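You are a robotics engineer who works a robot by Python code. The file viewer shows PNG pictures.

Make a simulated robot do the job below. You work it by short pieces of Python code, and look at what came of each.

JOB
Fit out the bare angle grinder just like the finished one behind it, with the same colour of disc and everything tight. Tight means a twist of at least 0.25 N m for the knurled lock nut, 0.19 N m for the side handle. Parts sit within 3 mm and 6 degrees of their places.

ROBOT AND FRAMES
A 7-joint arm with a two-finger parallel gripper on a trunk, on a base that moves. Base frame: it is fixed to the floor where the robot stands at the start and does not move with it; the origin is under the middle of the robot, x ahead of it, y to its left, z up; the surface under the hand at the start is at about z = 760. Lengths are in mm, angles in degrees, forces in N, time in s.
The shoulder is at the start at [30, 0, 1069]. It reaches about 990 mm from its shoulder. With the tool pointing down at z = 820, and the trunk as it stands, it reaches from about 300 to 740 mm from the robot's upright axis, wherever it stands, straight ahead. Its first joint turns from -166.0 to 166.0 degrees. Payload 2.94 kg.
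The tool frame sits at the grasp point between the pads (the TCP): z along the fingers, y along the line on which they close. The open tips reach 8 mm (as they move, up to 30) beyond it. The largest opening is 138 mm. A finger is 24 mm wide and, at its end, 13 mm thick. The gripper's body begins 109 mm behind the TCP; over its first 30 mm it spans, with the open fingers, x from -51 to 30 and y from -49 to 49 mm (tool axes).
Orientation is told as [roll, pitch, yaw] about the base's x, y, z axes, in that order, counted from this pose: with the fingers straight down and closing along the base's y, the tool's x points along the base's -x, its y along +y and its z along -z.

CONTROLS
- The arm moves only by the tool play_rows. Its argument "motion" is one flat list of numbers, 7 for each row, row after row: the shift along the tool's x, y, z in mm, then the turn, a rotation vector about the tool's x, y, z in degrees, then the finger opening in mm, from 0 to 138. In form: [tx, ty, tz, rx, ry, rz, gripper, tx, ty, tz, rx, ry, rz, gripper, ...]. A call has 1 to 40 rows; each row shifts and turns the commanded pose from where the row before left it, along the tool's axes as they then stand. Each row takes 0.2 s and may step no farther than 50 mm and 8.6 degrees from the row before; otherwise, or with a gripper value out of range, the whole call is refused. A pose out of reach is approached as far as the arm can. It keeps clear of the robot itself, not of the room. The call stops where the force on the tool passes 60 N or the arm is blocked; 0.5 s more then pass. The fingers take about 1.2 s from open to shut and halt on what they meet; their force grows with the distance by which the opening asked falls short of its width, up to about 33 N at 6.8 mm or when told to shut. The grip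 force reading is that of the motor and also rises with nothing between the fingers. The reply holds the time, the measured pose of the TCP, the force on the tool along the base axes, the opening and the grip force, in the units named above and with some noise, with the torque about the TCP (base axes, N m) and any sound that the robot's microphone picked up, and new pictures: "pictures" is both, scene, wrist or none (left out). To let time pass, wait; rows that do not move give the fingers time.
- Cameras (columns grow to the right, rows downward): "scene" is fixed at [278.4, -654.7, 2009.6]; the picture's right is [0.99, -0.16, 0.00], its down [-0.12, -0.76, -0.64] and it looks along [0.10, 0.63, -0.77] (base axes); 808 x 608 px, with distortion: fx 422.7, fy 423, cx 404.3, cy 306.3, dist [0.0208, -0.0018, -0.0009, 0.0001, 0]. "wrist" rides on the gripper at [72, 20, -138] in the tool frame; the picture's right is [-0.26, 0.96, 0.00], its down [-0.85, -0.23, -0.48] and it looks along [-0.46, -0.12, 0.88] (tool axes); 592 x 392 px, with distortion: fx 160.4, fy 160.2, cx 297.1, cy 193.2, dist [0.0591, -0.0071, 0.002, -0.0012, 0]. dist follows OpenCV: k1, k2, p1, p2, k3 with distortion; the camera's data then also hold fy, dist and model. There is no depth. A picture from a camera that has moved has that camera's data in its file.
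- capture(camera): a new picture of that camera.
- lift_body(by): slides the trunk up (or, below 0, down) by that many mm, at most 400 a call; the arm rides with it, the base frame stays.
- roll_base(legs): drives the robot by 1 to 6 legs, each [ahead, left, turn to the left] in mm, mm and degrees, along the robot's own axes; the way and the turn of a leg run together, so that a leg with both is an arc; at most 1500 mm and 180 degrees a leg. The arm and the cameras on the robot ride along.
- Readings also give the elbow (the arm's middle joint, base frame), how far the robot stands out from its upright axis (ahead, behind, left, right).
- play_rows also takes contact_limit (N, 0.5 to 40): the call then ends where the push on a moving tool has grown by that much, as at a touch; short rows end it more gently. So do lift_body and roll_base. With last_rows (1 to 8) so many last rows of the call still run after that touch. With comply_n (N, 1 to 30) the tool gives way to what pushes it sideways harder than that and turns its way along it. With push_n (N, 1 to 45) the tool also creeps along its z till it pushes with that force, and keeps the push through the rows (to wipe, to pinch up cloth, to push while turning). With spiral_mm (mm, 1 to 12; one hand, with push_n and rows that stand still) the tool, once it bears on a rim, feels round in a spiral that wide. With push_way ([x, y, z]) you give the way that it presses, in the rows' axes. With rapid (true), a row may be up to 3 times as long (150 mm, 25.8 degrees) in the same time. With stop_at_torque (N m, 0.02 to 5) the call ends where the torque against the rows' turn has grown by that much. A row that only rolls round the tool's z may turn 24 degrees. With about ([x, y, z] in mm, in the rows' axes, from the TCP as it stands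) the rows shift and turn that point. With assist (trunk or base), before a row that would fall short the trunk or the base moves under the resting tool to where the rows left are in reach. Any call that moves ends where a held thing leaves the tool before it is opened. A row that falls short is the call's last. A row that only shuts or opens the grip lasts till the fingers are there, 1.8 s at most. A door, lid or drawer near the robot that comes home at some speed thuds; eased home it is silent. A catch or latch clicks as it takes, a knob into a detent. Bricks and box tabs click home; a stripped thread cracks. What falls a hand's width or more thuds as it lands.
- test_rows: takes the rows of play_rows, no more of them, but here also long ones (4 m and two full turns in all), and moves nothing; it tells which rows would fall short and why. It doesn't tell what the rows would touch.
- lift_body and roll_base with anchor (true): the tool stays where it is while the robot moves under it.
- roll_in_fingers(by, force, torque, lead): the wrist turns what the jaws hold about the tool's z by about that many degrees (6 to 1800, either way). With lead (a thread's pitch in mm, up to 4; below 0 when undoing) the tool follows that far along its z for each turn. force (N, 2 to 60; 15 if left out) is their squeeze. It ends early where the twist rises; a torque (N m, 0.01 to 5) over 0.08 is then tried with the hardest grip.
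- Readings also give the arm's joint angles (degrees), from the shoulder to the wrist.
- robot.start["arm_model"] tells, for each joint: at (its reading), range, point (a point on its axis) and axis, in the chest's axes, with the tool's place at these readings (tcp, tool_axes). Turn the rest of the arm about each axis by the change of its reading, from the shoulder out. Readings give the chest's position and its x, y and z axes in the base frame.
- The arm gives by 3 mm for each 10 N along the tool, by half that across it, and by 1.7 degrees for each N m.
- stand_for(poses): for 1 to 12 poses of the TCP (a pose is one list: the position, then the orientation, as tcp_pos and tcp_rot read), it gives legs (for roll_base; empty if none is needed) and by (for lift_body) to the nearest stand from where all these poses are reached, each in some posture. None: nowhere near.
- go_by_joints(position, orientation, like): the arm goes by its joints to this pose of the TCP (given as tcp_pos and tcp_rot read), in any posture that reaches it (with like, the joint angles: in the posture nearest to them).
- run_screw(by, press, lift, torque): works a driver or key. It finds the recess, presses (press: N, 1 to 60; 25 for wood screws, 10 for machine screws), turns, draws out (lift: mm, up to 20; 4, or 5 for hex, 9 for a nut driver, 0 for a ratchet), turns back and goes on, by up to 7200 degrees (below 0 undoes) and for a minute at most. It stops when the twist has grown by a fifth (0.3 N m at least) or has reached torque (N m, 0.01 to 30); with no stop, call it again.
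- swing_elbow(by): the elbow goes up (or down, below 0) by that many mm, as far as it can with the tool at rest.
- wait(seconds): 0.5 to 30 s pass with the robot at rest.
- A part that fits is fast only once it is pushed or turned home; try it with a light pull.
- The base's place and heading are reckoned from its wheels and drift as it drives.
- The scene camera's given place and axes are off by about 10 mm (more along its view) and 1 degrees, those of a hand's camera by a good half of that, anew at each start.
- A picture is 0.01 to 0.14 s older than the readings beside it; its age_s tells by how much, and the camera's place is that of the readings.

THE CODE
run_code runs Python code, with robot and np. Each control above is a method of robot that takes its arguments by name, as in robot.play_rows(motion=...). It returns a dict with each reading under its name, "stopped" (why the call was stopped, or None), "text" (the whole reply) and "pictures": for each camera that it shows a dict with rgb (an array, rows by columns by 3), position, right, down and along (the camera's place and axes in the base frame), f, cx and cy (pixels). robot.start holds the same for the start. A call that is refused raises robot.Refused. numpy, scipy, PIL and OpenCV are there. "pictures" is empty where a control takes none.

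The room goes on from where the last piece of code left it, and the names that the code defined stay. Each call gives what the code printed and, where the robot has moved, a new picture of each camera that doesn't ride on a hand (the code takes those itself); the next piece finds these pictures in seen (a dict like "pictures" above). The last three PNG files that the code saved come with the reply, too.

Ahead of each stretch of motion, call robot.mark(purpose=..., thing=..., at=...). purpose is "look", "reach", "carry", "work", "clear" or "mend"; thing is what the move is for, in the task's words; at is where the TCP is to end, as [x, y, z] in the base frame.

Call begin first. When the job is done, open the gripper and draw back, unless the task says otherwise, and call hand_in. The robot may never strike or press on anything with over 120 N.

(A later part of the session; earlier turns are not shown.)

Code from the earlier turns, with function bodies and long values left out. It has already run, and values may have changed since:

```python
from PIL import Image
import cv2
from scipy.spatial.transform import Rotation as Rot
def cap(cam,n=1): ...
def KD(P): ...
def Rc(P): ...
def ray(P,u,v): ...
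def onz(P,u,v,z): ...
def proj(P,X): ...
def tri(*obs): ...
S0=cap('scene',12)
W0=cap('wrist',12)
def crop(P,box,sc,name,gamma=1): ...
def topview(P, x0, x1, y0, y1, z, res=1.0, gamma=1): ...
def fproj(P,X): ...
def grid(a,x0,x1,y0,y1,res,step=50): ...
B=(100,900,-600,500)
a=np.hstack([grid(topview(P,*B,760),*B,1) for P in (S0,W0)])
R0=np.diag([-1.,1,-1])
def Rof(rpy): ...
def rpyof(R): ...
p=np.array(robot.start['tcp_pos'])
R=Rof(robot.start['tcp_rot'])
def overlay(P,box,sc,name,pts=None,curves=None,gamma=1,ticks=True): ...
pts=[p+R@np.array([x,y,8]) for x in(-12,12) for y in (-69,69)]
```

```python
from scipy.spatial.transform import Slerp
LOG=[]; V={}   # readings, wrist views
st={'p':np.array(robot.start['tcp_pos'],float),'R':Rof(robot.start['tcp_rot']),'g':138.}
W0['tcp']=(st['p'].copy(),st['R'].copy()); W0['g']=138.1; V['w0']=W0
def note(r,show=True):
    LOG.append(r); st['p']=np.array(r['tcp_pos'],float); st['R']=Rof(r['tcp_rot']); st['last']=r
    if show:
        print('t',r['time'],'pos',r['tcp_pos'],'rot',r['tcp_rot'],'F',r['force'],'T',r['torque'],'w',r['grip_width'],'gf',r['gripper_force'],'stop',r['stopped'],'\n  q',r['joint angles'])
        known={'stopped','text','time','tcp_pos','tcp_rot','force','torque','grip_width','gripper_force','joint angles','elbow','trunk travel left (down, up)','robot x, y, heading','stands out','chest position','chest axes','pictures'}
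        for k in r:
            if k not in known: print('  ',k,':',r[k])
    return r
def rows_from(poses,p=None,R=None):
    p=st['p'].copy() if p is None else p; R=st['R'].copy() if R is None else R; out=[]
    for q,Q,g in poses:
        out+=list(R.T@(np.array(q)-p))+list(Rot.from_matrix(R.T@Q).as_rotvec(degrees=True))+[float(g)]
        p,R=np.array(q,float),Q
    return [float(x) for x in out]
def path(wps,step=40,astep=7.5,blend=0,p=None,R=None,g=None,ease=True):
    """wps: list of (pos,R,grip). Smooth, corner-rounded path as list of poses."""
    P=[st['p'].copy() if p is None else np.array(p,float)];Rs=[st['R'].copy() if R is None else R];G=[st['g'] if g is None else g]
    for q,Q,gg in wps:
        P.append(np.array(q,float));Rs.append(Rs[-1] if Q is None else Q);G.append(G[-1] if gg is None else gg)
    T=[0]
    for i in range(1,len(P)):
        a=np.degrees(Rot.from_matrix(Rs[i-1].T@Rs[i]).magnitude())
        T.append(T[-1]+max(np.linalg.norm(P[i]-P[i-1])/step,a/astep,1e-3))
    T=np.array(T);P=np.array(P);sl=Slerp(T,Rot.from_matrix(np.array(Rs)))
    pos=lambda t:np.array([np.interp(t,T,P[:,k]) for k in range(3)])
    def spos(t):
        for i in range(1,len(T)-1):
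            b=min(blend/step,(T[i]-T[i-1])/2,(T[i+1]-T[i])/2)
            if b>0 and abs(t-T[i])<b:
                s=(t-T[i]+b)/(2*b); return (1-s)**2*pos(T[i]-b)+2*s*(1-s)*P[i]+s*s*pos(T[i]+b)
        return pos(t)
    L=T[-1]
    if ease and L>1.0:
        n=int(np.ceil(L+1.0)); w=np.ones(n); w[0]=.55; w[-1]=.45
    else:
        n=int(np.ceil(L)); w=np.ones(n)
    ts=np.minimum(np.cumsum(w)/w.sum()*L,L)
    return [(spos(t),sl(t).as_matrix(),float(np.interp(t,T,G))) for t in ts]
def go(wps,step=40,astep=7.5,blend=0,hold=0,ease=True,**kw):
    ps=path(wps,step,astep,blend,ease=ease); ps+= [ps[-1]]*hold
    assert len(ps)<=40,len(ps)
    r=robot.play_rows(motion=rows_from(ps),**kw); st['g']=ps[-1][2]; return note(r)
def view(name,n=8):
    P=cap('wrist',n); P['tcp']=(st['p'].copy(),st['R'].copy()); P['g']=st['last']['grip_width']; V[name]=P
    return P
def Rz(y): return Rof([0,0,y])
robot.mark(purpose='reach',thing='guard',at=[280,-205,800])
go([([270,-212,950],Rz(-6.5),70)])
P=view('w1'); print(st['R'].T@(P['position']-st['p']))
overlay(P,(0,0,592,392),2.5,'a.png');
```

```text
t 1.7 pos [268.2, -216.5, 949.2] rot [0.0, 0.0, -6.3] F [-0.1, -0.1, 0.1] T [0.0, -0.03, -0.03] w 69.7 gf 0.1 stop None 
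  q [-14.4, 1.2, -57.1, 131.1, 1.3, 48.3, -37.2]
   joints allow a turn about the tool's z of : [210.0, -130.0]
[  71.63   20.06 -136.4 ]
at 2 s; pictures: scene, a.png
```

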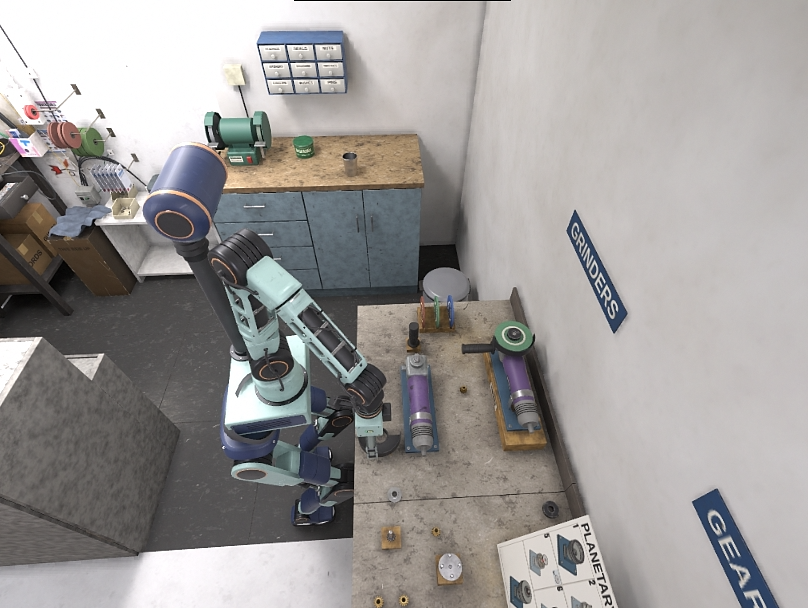

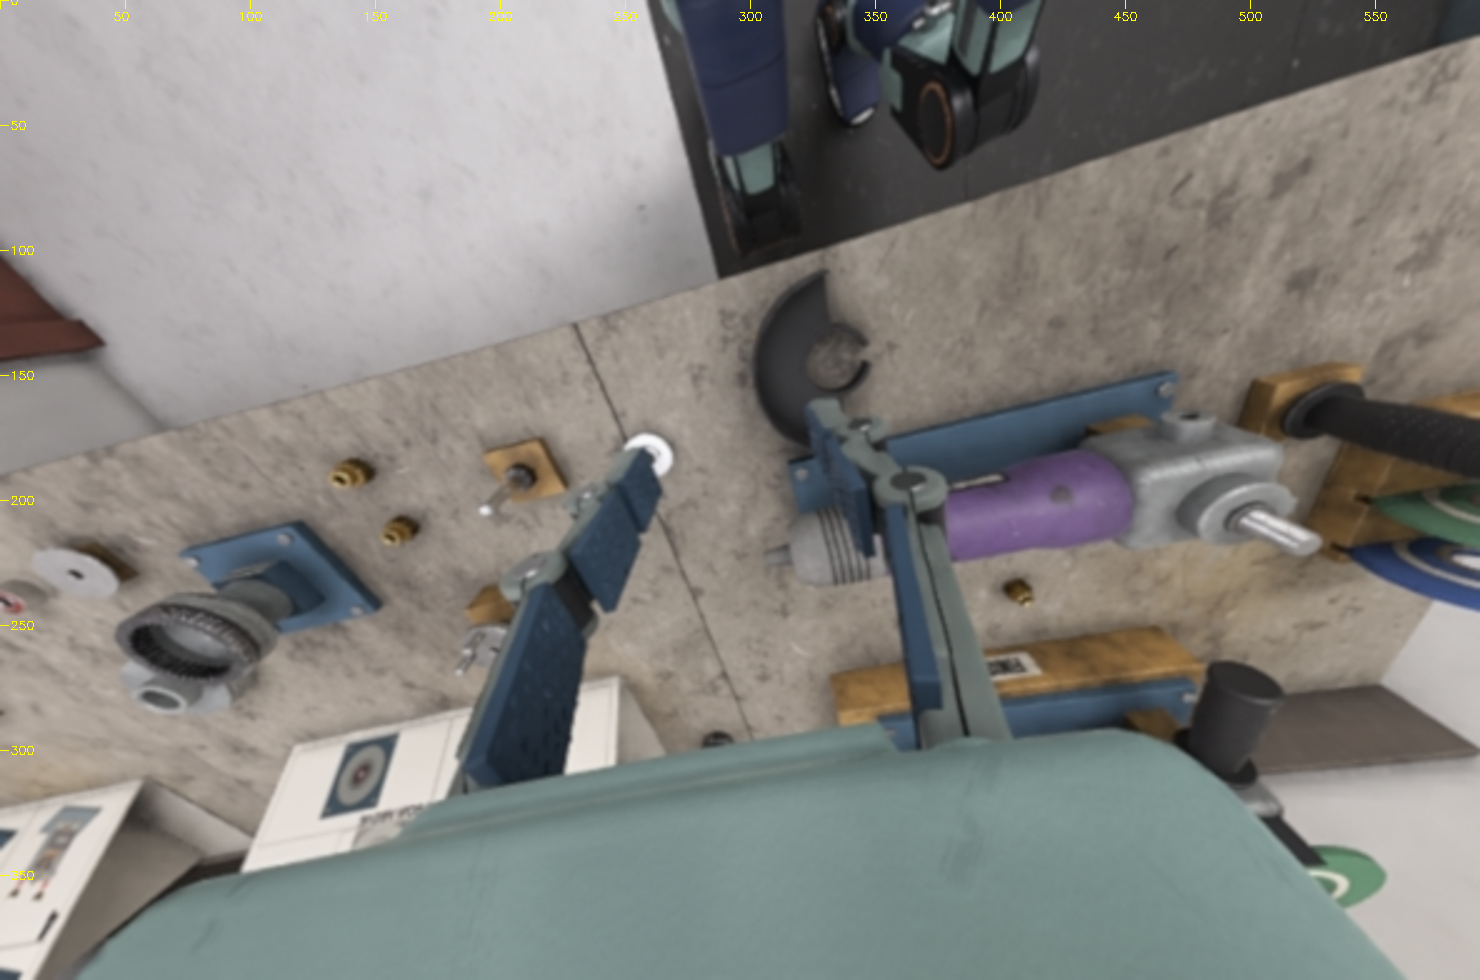

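```python
print(st['last']['text'])
for i in range(3):
    r=robot.capture(camera='wrist'); P=r['pictures']['wrist']; print(P['position'],P['right'].round(4).tolist(),P['along'].round(4).tolist())
print(V['w1']['position'])
B=(150,650,-500,300)
a=np.hstack([grid(topview(P,*B,760,.7),*B,.7) for P in (W0,V['w1'])]);Image.fromarray(a).save('a.png')
overlay(V['w1'],(240,90,370,250),7,'b.png',gamma=.7);
overlay(V['w1'],(420,130,592,250),8,'c.png');
```

```text
time: 1.7
tcp_pos: [268.2, -216.5, 949.2]
tcp_rot: [0.0, 0.0, -6.3]
force: [-0.1, -0.1, 0.1]
torque: [0.0, -0.03, -0.03]
grip_width: 69.7
gripper_force: 0.1
joint angles: [-14.4, 1.2, -57.1, 131.1, 1.3, 48.3, -37.2]
elbow: [62.0, -21.4, 1429.7]
joints allow a turn about the tool's z of: [210.0, -130.0]
trunk travel left (down, up): [-290.0, 164.0]
robot x, y, heading: [-0.5, 2.8, 0.0]
stands out: [321.0, 283.0, 283.0, 283.0]
chest position: [-0.1, -0.1, 1069.8]
chest axes: [[1.0, 0.0, 0.0003], [0.0, 1.0, 0.0001], [-0.0003, -0.0001, 1.0]]
[ 199.2 -188.7 1085.6] [0.3671, 0.9302, 0.0] [0.4419, -0.1744, -0.88]
[ 199.2 -188.7 1085.6] [0.3671, 0.9302, 0.0] [0.4419, -0.1744, -0.88]
[ 199.2 -188.7 1085.6] [0.3671, 0.9302, 0.0] [0.4419, -0.1744, -0.88]
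[ 199.2 -188.7 1085.6]
at 2 s; pictures: a.png, b.png, c.png
```

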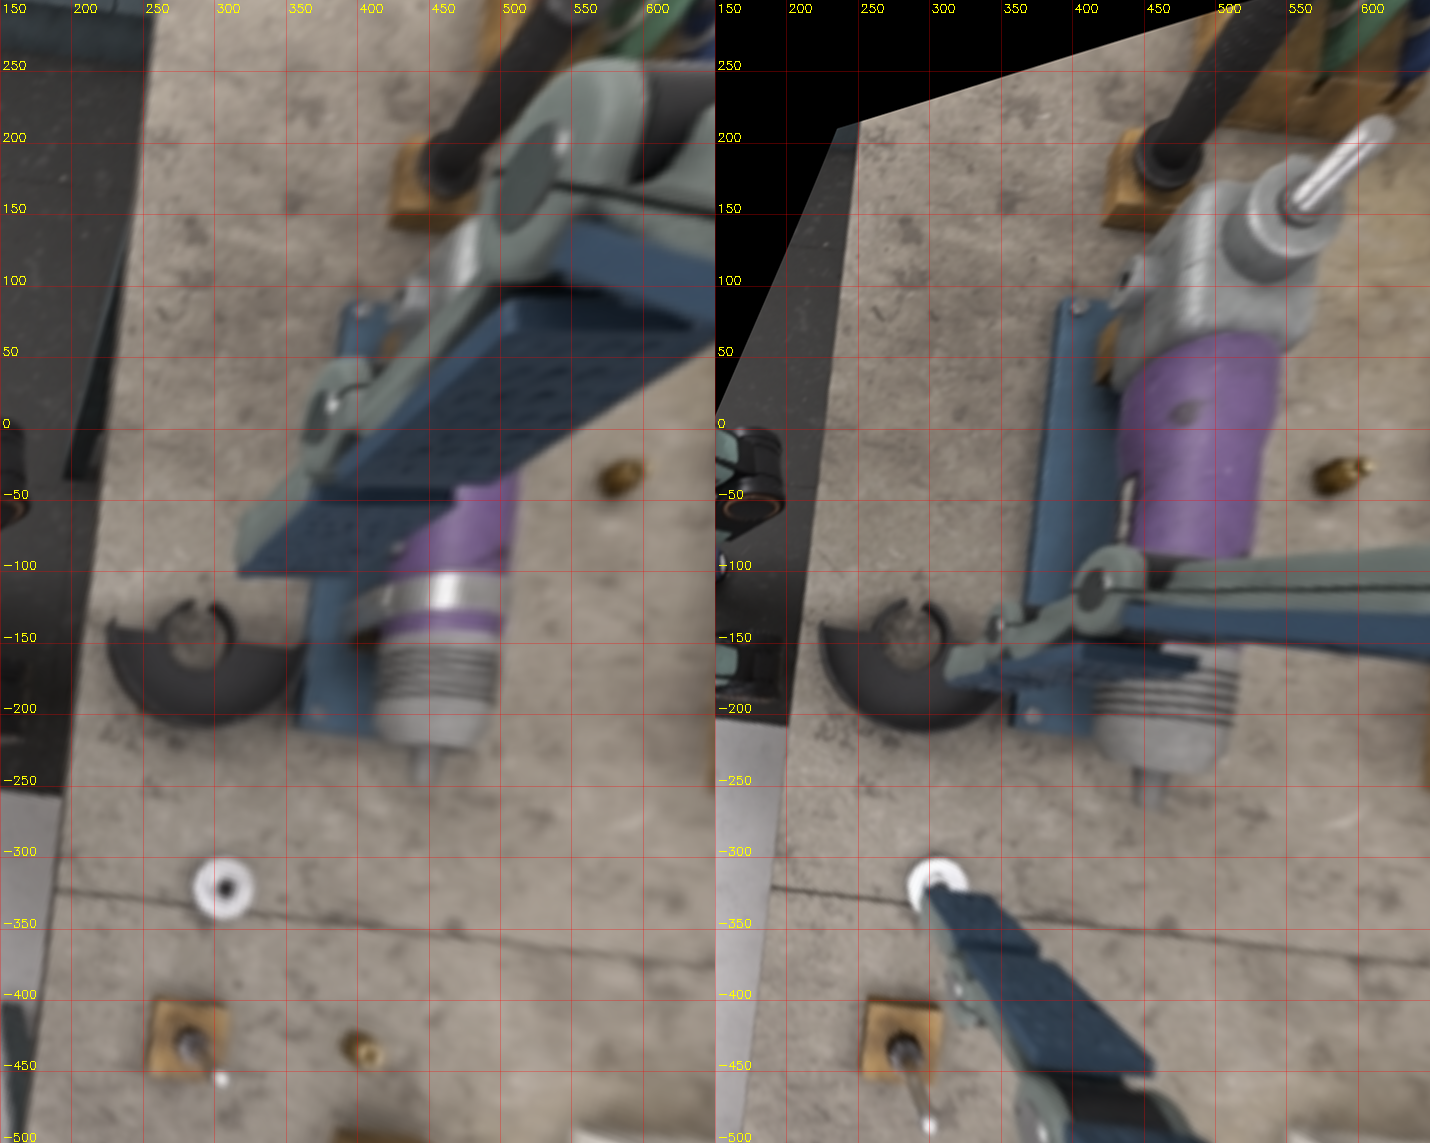

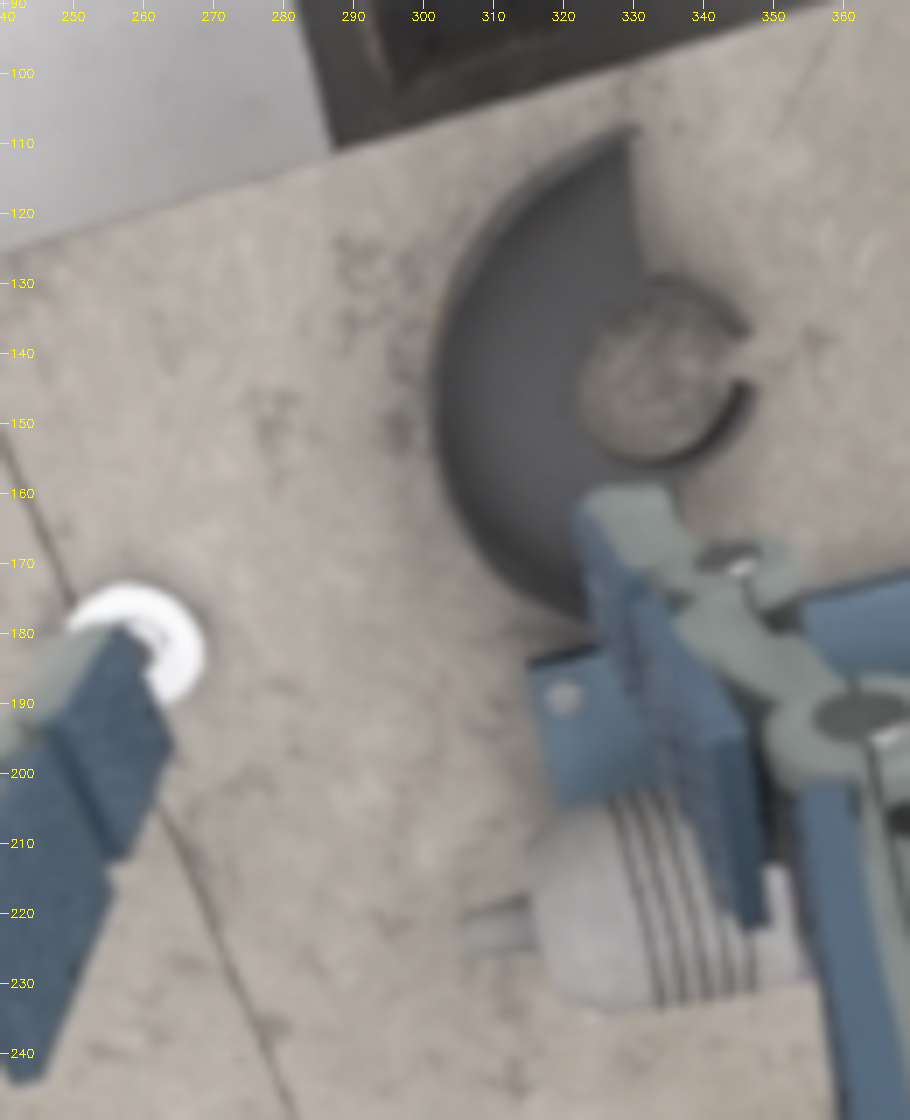

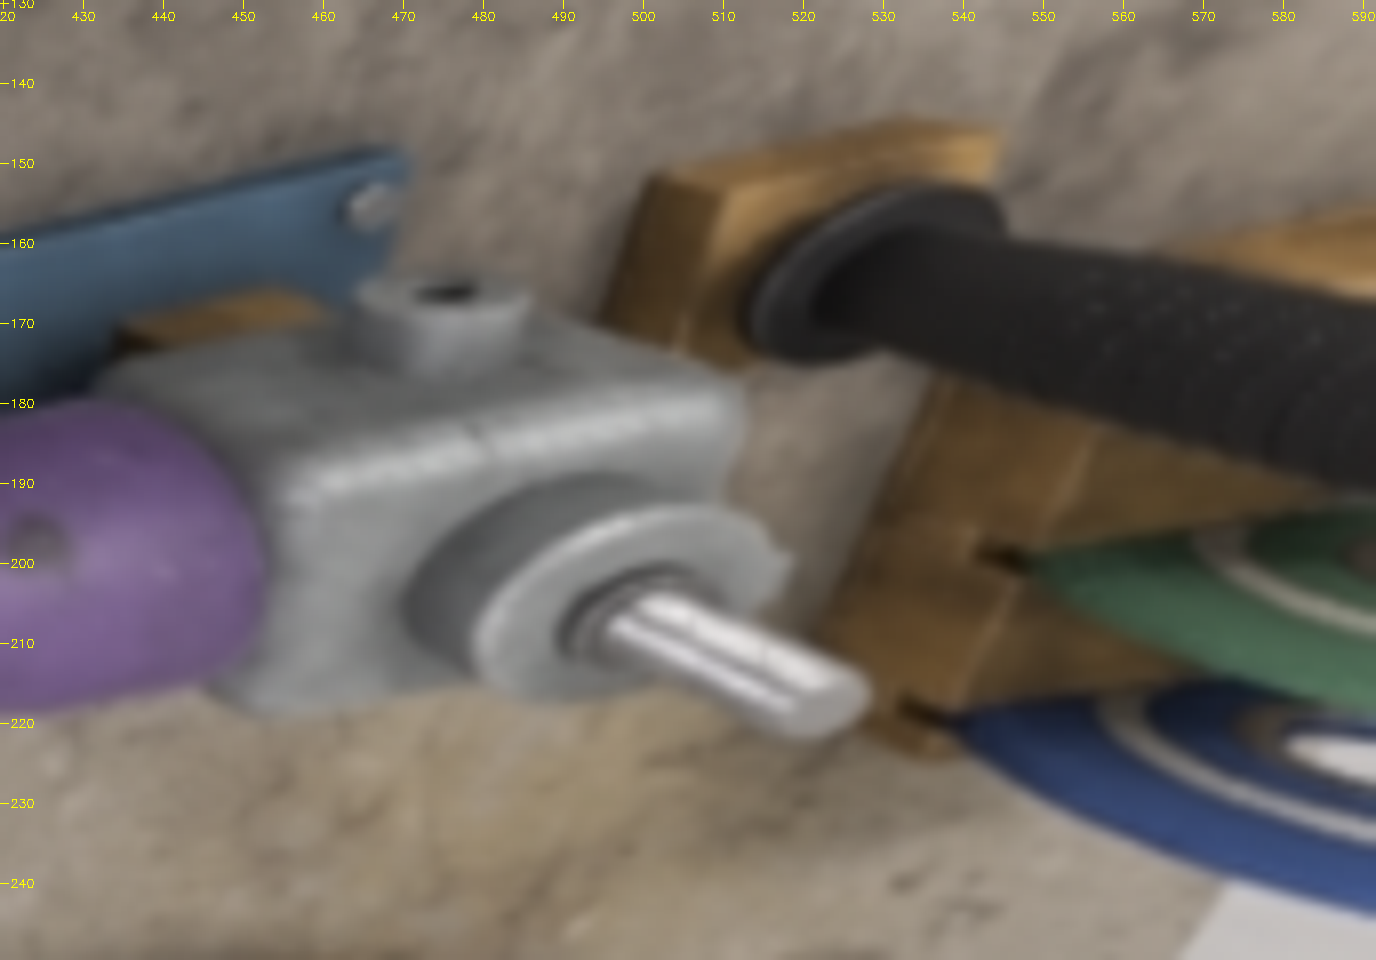

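```python
go([([278,-209,850],Rz(-6.5),26)])
P=view('w2'); print(st['R'].T@(P['position']-st['p']))
overlay(P,(0,0,592,392),2.5,'a.png');
overlay(P,(240,90,380,230),8,'b.png',gamma=.6);
```

```text
t 3.1 pos [279.8, -208.2, 850.3] rot [0.0, -0.1, -6.8] F [-1.6, 0.1, 0.2] T [-0.06, -0.01, 0.02] w 25.9 gf 0.0 stop None 
  q [-1.6, 19.7, -45.6, 136.0, 26.7, 32.7, -58.3]
   joints allow a turn about the tool's z of : [270.0, -200.0]
[  71.73   19.92 -137.03]
at 3 s; pictures: scene, a.png, b.png
```

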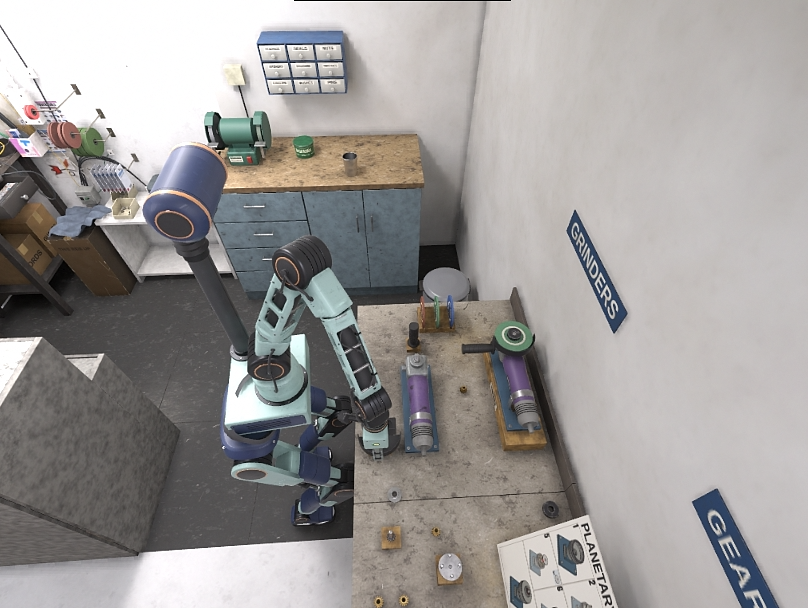

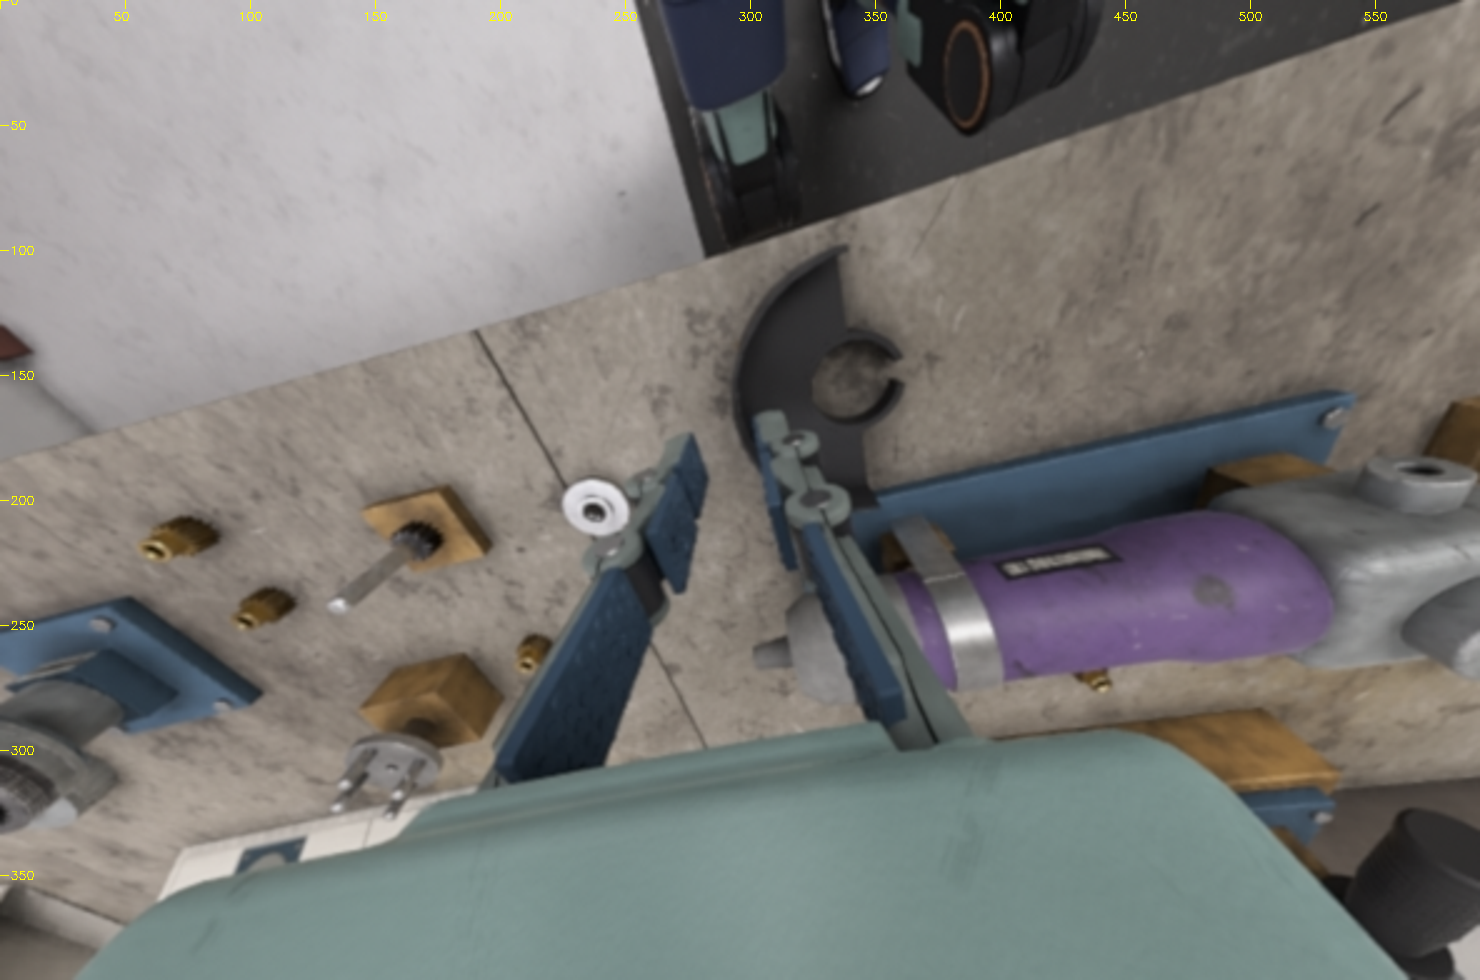

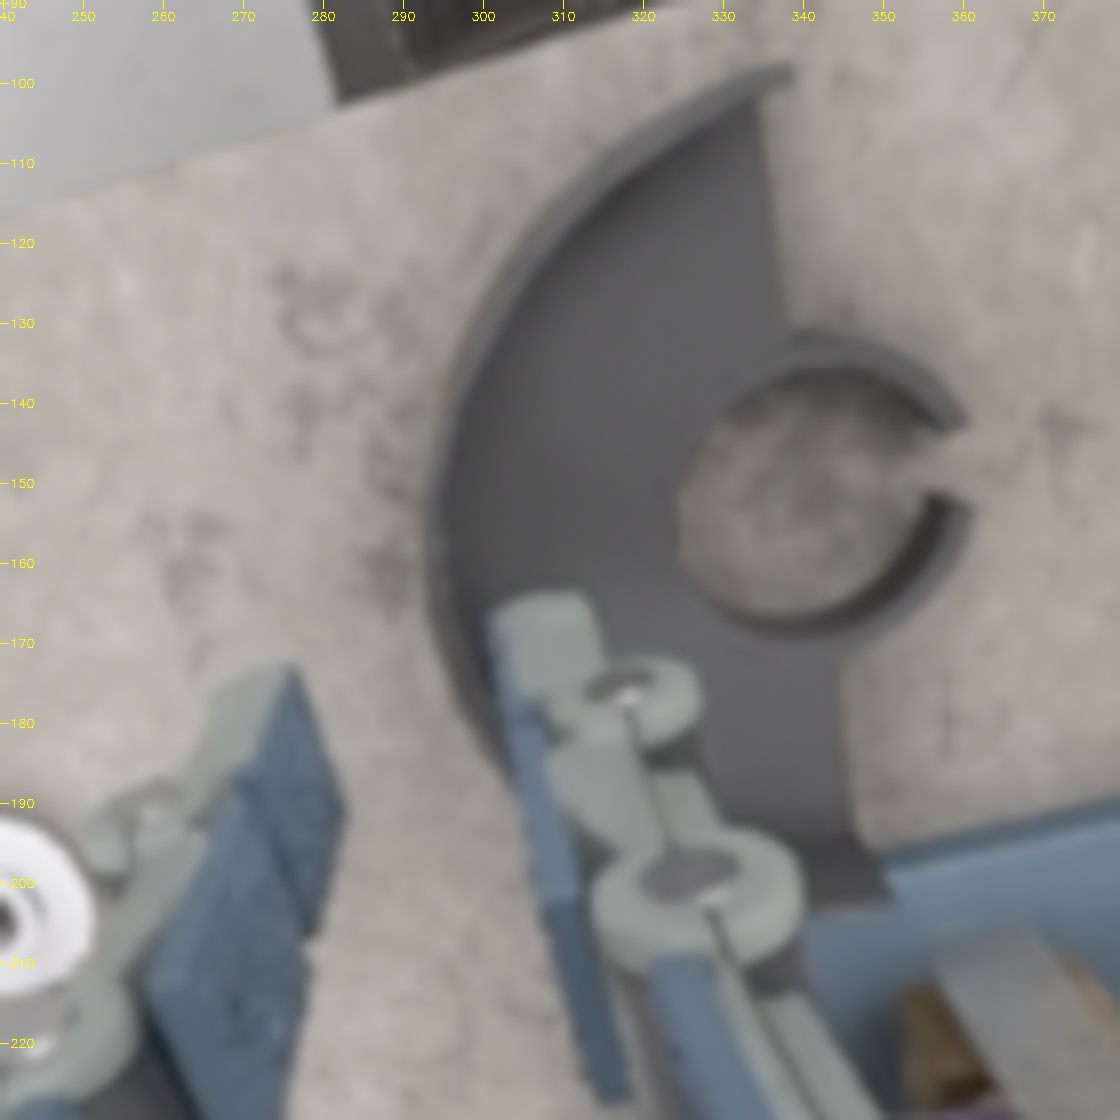

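```python
from scipy.optimize import least_squares
from scipy import ndimage as ndi
V['s0']=S0
CT=np.array([71.8,20.05,-137.6])
RCT=np.mean([V[k]['tcp'][1].T@Rc(V[k]) for k in('w0','w1','w2')],0);U,_,Vt=np.linalg.svd(RCT);RCT=U@Vt
for k,P in V.items():
    P.setdefault('pos0',np.array(P['position'],float));P.setdefault('R0',Rc(P))
CAL={'he':np.zeros(6),'sc':np.array([0,-28.,0,0,0,0]),'z':760.,'dv':{}}
def setpose(P,pos,R):
    P['position']=pos;P['right'],P['down'],P['along']=R.T
def campose(k,cal):
    P=V[k]
    if k[0]=='s':
        return P['pos0']+cal['sc'][:3],Rot.from_rotvec(cal['sc'][3:],degrees=True).as_matrix()@P['R0']
    Rt=P['R0']@RCT.T; pt=P['pos0']-Rt@CT
    d=cal['dv'].get(k,np.zeros(6))
    Rt=Rot.from_rotvec(d[3:],degrees=True).as_matrix()@Rt; pt=pt+d[:3]
    return pt+Rt@(CT+cal['he'][:3]),Rt@Rot.from_rotvec(cal['he'][3:],degrees=True).as_matrix()@RCT
def toolpose(k,cal=None):
    cal=cal or CAL;P=V[k]
    Rt=P['R0']@RCT.T; pt=P['pos0']-Rt@CT
    d=cal['dv'].get(k,np.zeros(6))
    return pt+d[:3],Rot.from_rotvec(d[3:],degrees=True).as_matrix()@Rt
def applycal():
    for k in V: setpose(V[k],*campose(k,CAL))
def toolcam(P=None,cal=None):
    cal=cal or CAL
    Q=dict(P if P is not None else W0);setpose(Q,CT+cal['he'][:3],Rot.from_rotvec(cal['he'][3:],degrees=True).as_matrix()@RCT);return Q
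def view(name,n=8):
    P=cap('scene' if name[0]=='s' else 'wrist',n); P['tcp']=(st['p'].copy(),st['R'].copy()); P['g']=st['last']['grip_width']; V[name]=P
    P['pos0']=np.array(P['position'],float);P['R0']=Rc(P);setpose(P,*campose(name,CAL));return P
applycal()
TB=(170,800,-600,400)
def tvprep(k):
    P=V[k];a=topview(P,*TB,CAL['z'],1.0).astype(np.float32)
    b=cv2.GaussianBlur(a,(0,0),1.5);r,g,bl=b[...,0],b[...,1],b[...,2]
    m=(r>70)&(r/(g+1)>1.015)&(r/(g+1)<1.14)&(g/(bl+1)>1.02)&(g/(bl+1)<1.27)
    m=ndi.binary_opening(ndi.binary_closing(m,iterations=2),iterations=3)
    xs=np.arange(TB[0],TB[1]);ys=np.arange(TB[3],TB[2],-1);X,Y=np.meshgrid(xs,ys)
    m&=(X>228+.115*Y+3)&(X<815+.115*Y)&(Y<405-.115*X)
    return np.log(a.mean(2)+5),m
def pixsize(P,X):
    uv=fproj(P,[X,X+[1,0,0],X+[0,1,0]]);J=(uv[1:]-uv[0]).T
    s=np.linalg.svd(J)[1];return 1/max(s[1],1e-6)
def match(k1,k2,h=16,sr=9,prep=None):
    (a,ma),(b,mb)=prep[k1],prep[k2];m=ndi.binary_erosion(ma&mb,iterations=4)
    def hp(x):
        w=m.astype(np.float32);G=lambda s:cv2.GaussianBlur(x*w,(0,0),s)/(cv2.GaussianBlur(w,(0,0),s)+1e-4)
        return ((G(1.8)-G(8))*w).astype(np.float32)
    a=hp(a);b=hp(b);out=[]
    for i in range(h+sr,a.shape[0]-h-sr,22):
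        for j in range(h+sr,a.shape[1]-h-sr,22):
            if m[i-h:i+h+1,j-h:j+h+1].mean()<.93: continue
            t=a[i-h:i+h+1,j-h:j+h+1]
            if t.std()<.008: continue
            c=cv2.matchTemplate(b[i-h-sr:i+h+sr+1,j-h-sr:j+h+sr+1],t,cv2.TM_CCOEFF_NORMED)
            y,x=np.unravel_index(c.argmax(),c.shape)
            if c.max()<.78 or min(x,y)==0 or max(x,y)==2*sr: continue
            dx=.5*(c[y,x-1]-c[y,x+1])/(c[y,x-1]-2*c[y,x]+c[y,x+1]);dy=.5*(c[y-1,x]-c[y+1,x])/(c[y-1,x]-2*c[y,x]+c[y+1,x])
            X1=np.array([TB[0]+j,TB[3]-i,CAL['z']]);X2=X1+[x+dx-sr,-(y+dy-sr),0]
            s=np.hypot(pixsize(V[k1],X1),pixsize(V[k2],X2))
            out.append([*fproj(V[k1],X1)[0],*fproj(V[k2],X2)[0],.15*s])
    return np.array(out).reshape(-1,5)
def nrm(P,uv):
    K,D=KD(P);x=cv2.undistortPointsIter(np.array(uv,float).reshape(-1,1,2),K,D,None,None,(3,100,1e-9))[:,0]
    return np.c_[x,np.ones(len(x))]
M={}
def domatch(pairs,**kw):
    prep={k:tvprep(k) for k in set(sum(map(list,pairs),[]))}
    for a,b in pairs:
        m=match(a,b,prep=prep,**kw)
        if len(m)>3: M[a,b]=(nrm(V[a],m[:,:2]),nrm(V[b],m[:,2:4]),m[:,4])
        print(a,b,len(m),end='; ')
    print()
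import itertools
domatch(list(itertools.combinations(['s0','w0','w1','w2'],2)))
overlay(V['w1'],(235,150,345,250),10,'a.png',gamma=.8);
overlay(V['w2'],(245,150,345,250),10,'b.png',gamma=.8);
```

```text
s0 w0 383; s0 w1 329; s0 w2 152; w0 w1 296; w0 w2 135; w1 w2 151;
at 3 s; pictures: a.png, b.png
```

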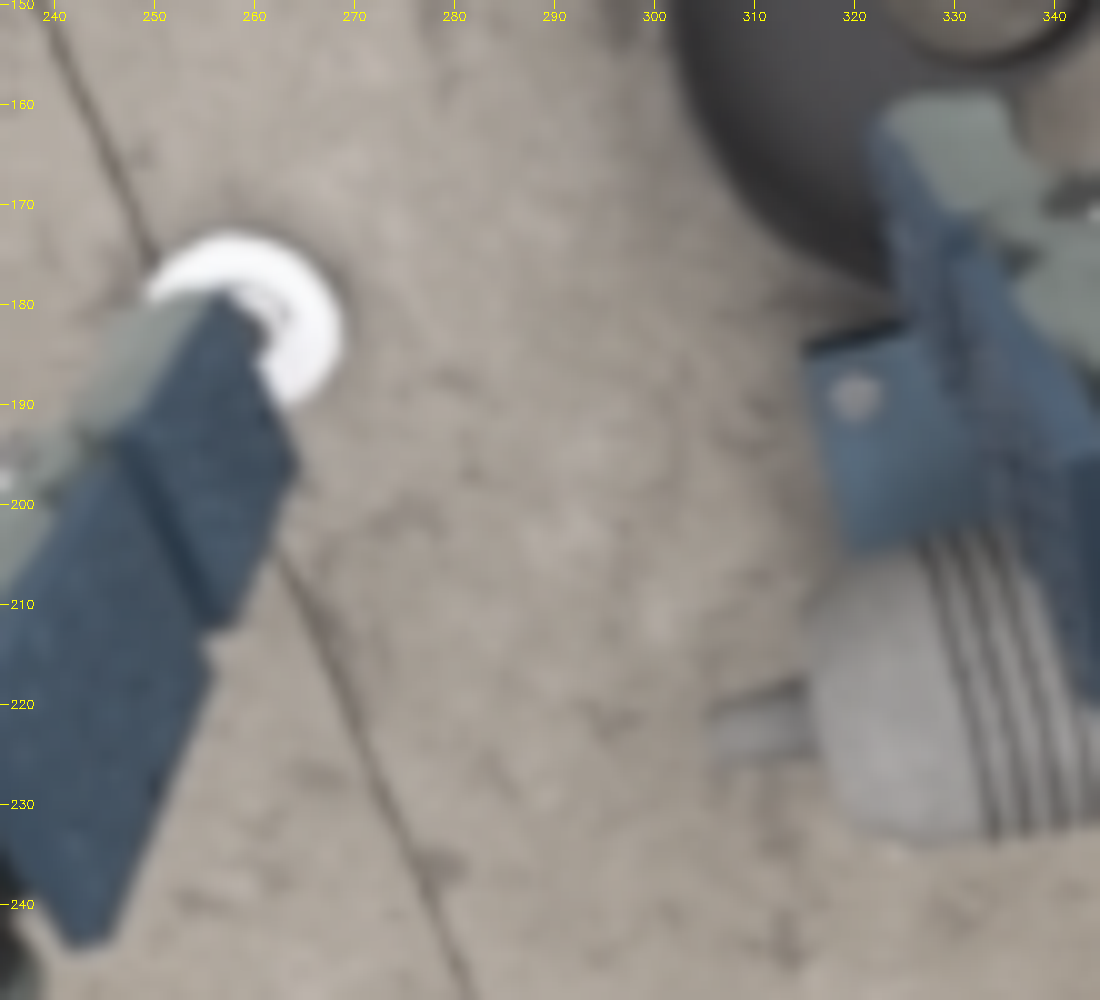

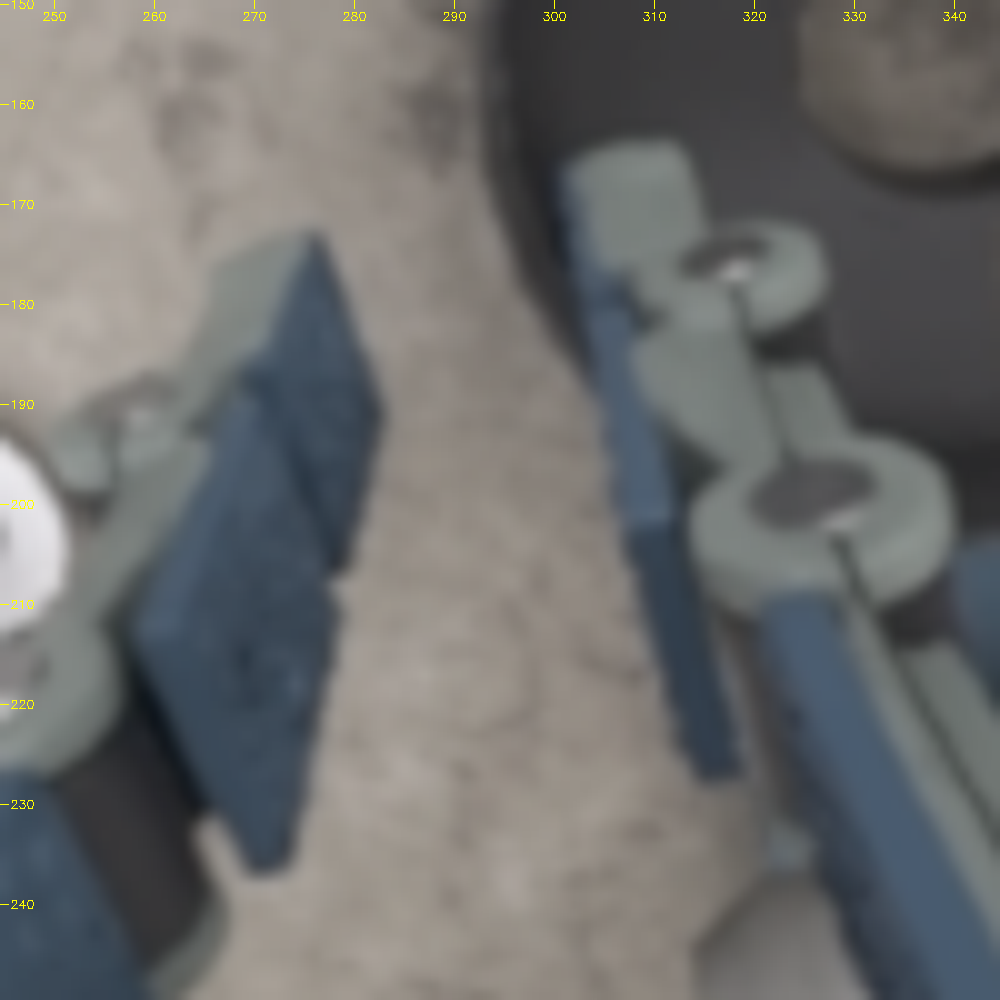

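```python
FC=[(0,138.0,1,1,362.2,158.2),(0,138.0,-1,1,363.5,183),(0,138.0,1,-1,220,193.7),(0,138.0,-1,-1,230.7,212),
    (1,69.8,1,1,321.3,162),(1,69.8,1,-1,257.3,178.3),(1,69.8,-1,-1,264.6,196),
    (2,26,1,1,300.3,166.2),(2,26,1,-1,276.5,172.5),(2,26,-1,-1,283,190.5)]
CAL['fg']=np.array([8,27,29,12,0.]); LOOSE={}; ZPRI=[760,5]; 
def solve(usef=True,verbose=True):
    ks=[k for k in V if k[0]=='w' and any(k in p for p in M)]
    def unpack(x):
        return {'he':x[:6],'sc':x[6:12],'z':x[12],'fg':x[13:18],'dv':{k:x[18+6*i:24+6*i] for i,k in enumerate(ks)}}
    def res(x,split=False):
        c=unpack(x);cp={k:campose(k,c) for k in set(sum(map(list,M),[]))};out=[];o2={}
        for (a,b),(na,nb,s) in M.items():
            X=[]
            for k,n in((a,na),(b,nb)):
                o,R=cp[k];d=n@R.T;X.append(o[:2]+d[:,:2]*((c['z']-o[2])/d[:,2])[:,None])
            e=(X[0]-X[1])/s[:,None];o2[a,b]=np.median(np.linalg.norm(X[0]-X[1],axis=1))
            n=np.linalg.norm(e,axis=1,keepdims=True)+1e-9
            out.append((.6*e*np.sqrt(np.log1p(n*n))/n).ravel())
        Q=toolcam(cal=c);f=c['fg']
        fe=(fproj(Q,[[sx*f[3],sy*(w/2+f[4]),f[i]] for i,w,sx,sy,u,v in FC])-np.array(FC)[:,4:])
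        if split: return o2,fe
        if usef: out.append(fe.ravel()/.5)
        out+=[c['he']/[4,4,4,.6,.6,.6],c['sc']/[12,12,12,1,1,1],[(c['z']-ZPRI[0])/ZPRI[1]],(f-[8,27,29,12,0])/[1.5,10,10,.5,.7]]
        for k in ks: out.append(c['dv'][k]/LOOSE.get(k,[.5,.5,.5,.08,.08,.08]))
        return np.concatenate(out)
    x0=np.concatenate([CAL['he'],CAL['sc'],[CAL['z']],CAL['fg']]+[CAL['dv'].get(k,np.zeros(6)) for k in ks])
    s=least_squares(res,x0,x_scale='jac',max_nfev=30);CAL.update(unpack(s.x));applycal()
    sd=np.sqrt(np.diag(np.linalg.inv(s.jac.T@s.jac)))
    print('he',CAL['he'],'sd',sd[:6]);print('sc',CAL['sc'],'z',round(CAL['z'],2),sd[12].round(2),'fg',CAL['fg'],sd[13:18])
    if verbose:
        o2,fe=res(s.x,True);print({a+b:round(v,2) for (a,b),v in o2.items()});print('finger res',fe.T)
        for k in ks: print(k,CAL['dv'][k])
solve(False);solve()
```

```text
he [ 0.06  2.1   0.12 -0.31 -0.02 -0.44] sd [3.45 3.43 3.03 0.05 0.05 0.34]
sc [ -9.88 -11.88  -2.37  -0.23  -0.18  -0.42] z 760.44 3.11 fg [ 8. 27. 29. 12. -0.] [ 1.5 10.  10.   0.5  0.7]
{'s0w0': np.float64(0.39), 's0w1': np.float64(0.29), 's0w2': np.float64(0.24), 'w0w1': np.float64(0.33), 'w0w2': np.float64(0.31), 'w1w2': np.float64(0.21)}
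finger res [[-0.52 -0.15  5.23  4.71  1.04  3.22  3.27  1.97  3.03  2.76]
 [ 4.12  1.92  2.05  2.23  3.01  2.17  2.47  3.22  2.61  2.97]]
w0 [-0.07 -0.12 -0.52  0.05 -0.02 -0.01]
w1 [-0.32  0.25  0.76 -0.01  0.11 -0.  ]
w2 [ 0.41 -0.11 -0.24 -0.04 -0.08  0.02]
he [-4.84  3.15  2.96 -0.29 -0.03 -0.55] sd [0.5  0.35 1.5  0.05 0.05 0.17]
sc [ -4.04 -10.2   -5.43  -0.26  -0.18  -0.31] z 757.89 1.72 fg [ 7.32 26.79 29.67 11.81  0.37] [1.33 1.63 1.71 0.18 0.33]
{'s0w0': np.float64(0.39), 's0w1': np.float64(0.29), 's0w2': np.float64(0.25), 'w0w1': np.float64(0.33), 'w0w2': np.float64(0.3), 'w1w2': np.float64(0.21)}
finger res [[-0.3   0.01  0.1   0.07 -0.07 -0.26  0.05  0.3   0.17  0.08]
 [ 0.65 -0.87 -0.07  0.55 -0.12 -0.36  0.3  -0.03 -0.33  0.33]]
w0 [ 0.07 -0.47 -0.59  0.05 -0.02 -0.02]
w1 [-0.38  0.41  0.78 -0.    0.11 -0.01]
w2 [ 0.32  0.08 -0.16 -0.03 -0.08  0.01]
at 3 s; pictures: none, as the robot has not moved
```

```python
w0,w1,w2,s0=V['w0'],V['w1'],V['w2'],V['s0']
def sp(box,sc,x,y): return (box[0]+(x+.5)/sc-.5,box[1]+(y+.5)/sc-.5)
print('tip -x',tri((w2,338.7,98.8),(w1,331,108),(s0,*sp((350,410),11,86,266))))
print('tip +x',tri((w2,351.3,201.5),(s0,*sp((350,410),11,556,232)),(w0,*sp((300,110),12,585,803))))
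print('slot +x top outer',tri((w2,361.3,153),(w1,347.8,144.8),(s0,*sp((350,410),11,350,190))))
print('slot -x top outer',tri((w2,361,142.7),(w1,347.3,137),(s0,*sp((350,410),11,298,196))))
print('plate/collar',tri((w2,338,131.3),(w1,331.7,129),(s0,*sp((350,410),11,232,286))))
print('plate/collar',tri((w2,344.6,169.8),(s0,*sp((350,410),11,420,277))))
print('spindle top',tri((w1,522.5,217.7),(s0,*sp((390,285),11,296,775))))
print('neck top ctr',tri((w1,497.5,205),(s0,*sp((390,285),11,296,828))))
print('boss',tri((w1,475.3,166.3),(w2,569,188)))
print('flange',tri((w2,237.3,204.6),(s0,*sp((350,410),11,490,924))))
B=(200,370,-230,-100)
a=np.vstack([np.hstack([grid(topview(P,*B,z,.3,.6),*B,.3,20) for P in (s0,w1,w2)]) for z in (772,792)]);Image.fromarray(a).save('a.png')
```

```text
tip -x (array([ 226.37, -135.34,  793.2 ]), [0.7, 0.1, 0.8])
tip +x (array([ 351.59, -148.64,  793.48]), [0.7, 1.7, 2.1])
slot +x top outer (array([ 298.84, -117.27,  771.72]), [0.2, 0.7, 0.9])
slot -x top outer (array([ 284.78, -115.73,  771.9 ]), [0.5, 0.5, 0.2])
plate/collar (array([ 262.44, -137.73,  767.01]), [0.6, 1.2, 1.7])
plate/collar (array([ 315.29, -142.5 ,  767.48]), [0.2, 0.2])
spindle top (array([433.96,  39.98, 901.82]), [0.5, 0.5])
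neck top ctr (array([435.08,  42.13, 871.07]), [0.7, 0.7])
boss (array([387.15,  45.73, 830.07]), [0.1, 0.1])
flange (array([ 309.22, -313.1 ,  768.87]), [0.2, 0.2])
at 3 s; pictures: a.png
```

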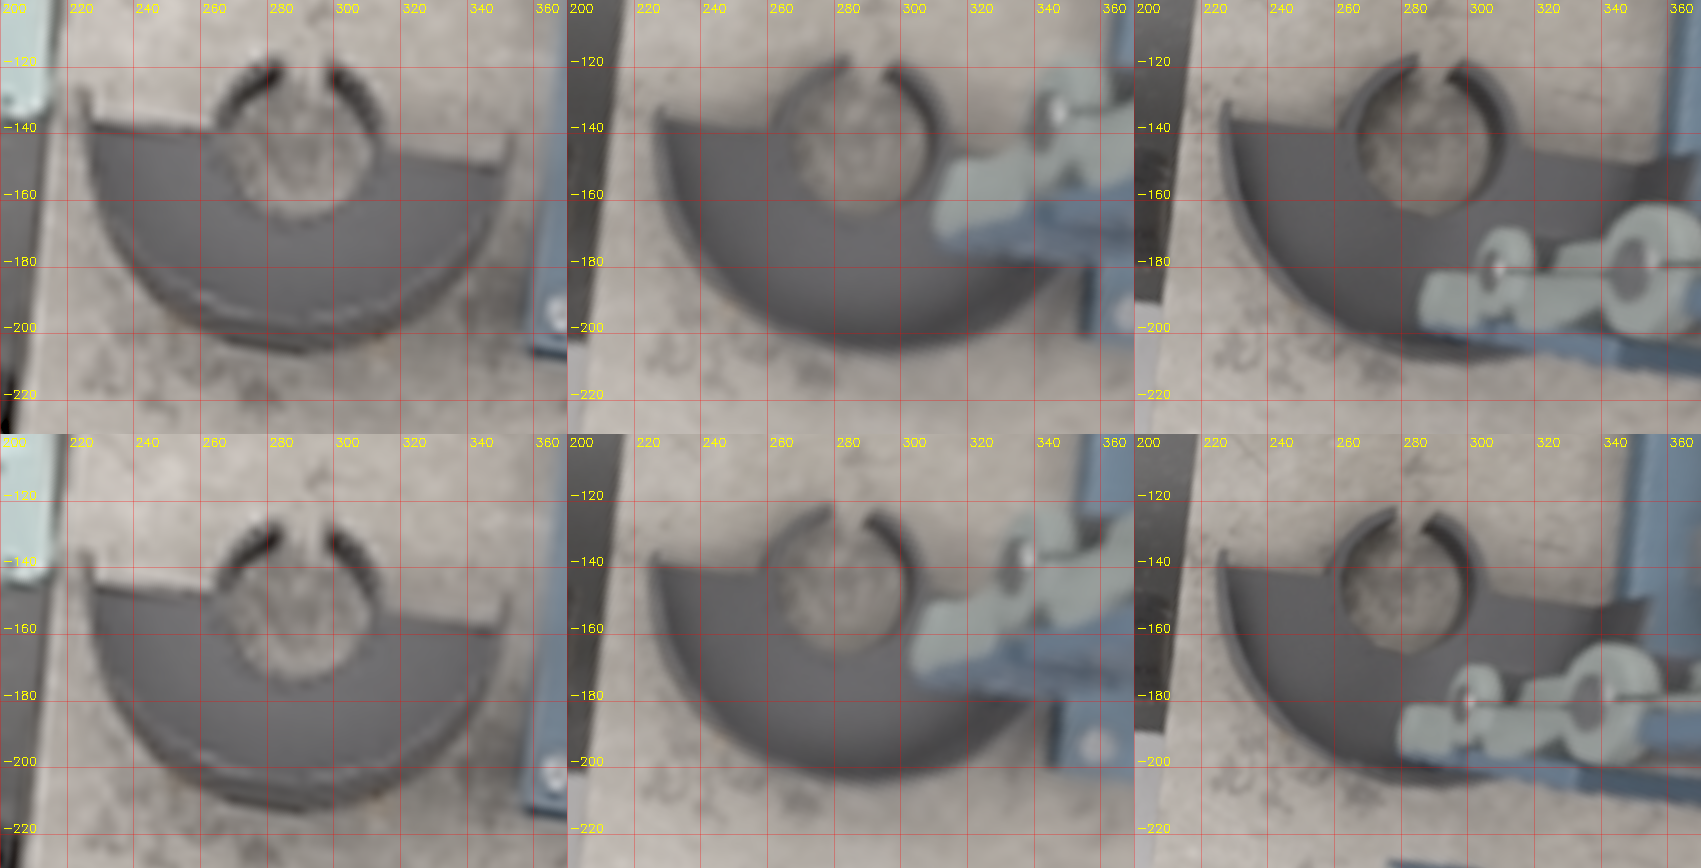

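```python
def circ(c,r,a0=0,a1=360,R=np.eye(3),n=90):
    a=np.radians(np.linspace(a0,a1,n));return np.array(c,float)+np.c_[r*np.cos(a),r*np.sin(a),0*a]@R.T
def Yaw(a): return Rot.from_euler('z',a,degrees=True).as_matrix()
def guard(c,R,hw=21,hc=14,ro=64,ri=61,co=26.3,ci=22.6):
    c=np.array(c,float);z=R[:,2]
    wall=np.vstack([circ(c+hw*z,ro,180,360,R),circ(c+hw*z,ri,360,180,R)])
    plate=np.vstack([circ(c,co,104,180,R),circ(c,ri,180,360,R),circ(c,co,0,76,R),circ(c,ci,76,-256,R),circ(c,co,104,105,R)])
    return [wall,plate,circ(c-hc*z,ci,104,436,R),circ(c-3*z,ro,180,360,R)]
G=guard([289,-142,772],Yaw(-6.2))
overlay(w2,(280,90,380,210),9,'a.png',curves=G,gamma=.6);
overlay(s0,(352,420,407,465),20,'b.png',curves=G,gamma=.6);
overlay(w0,(320,125,365,185),16,'c.png',curves=G,gamma=.6);
```

```text
at 3 s; pictures: a.png, b.png, c.png
```

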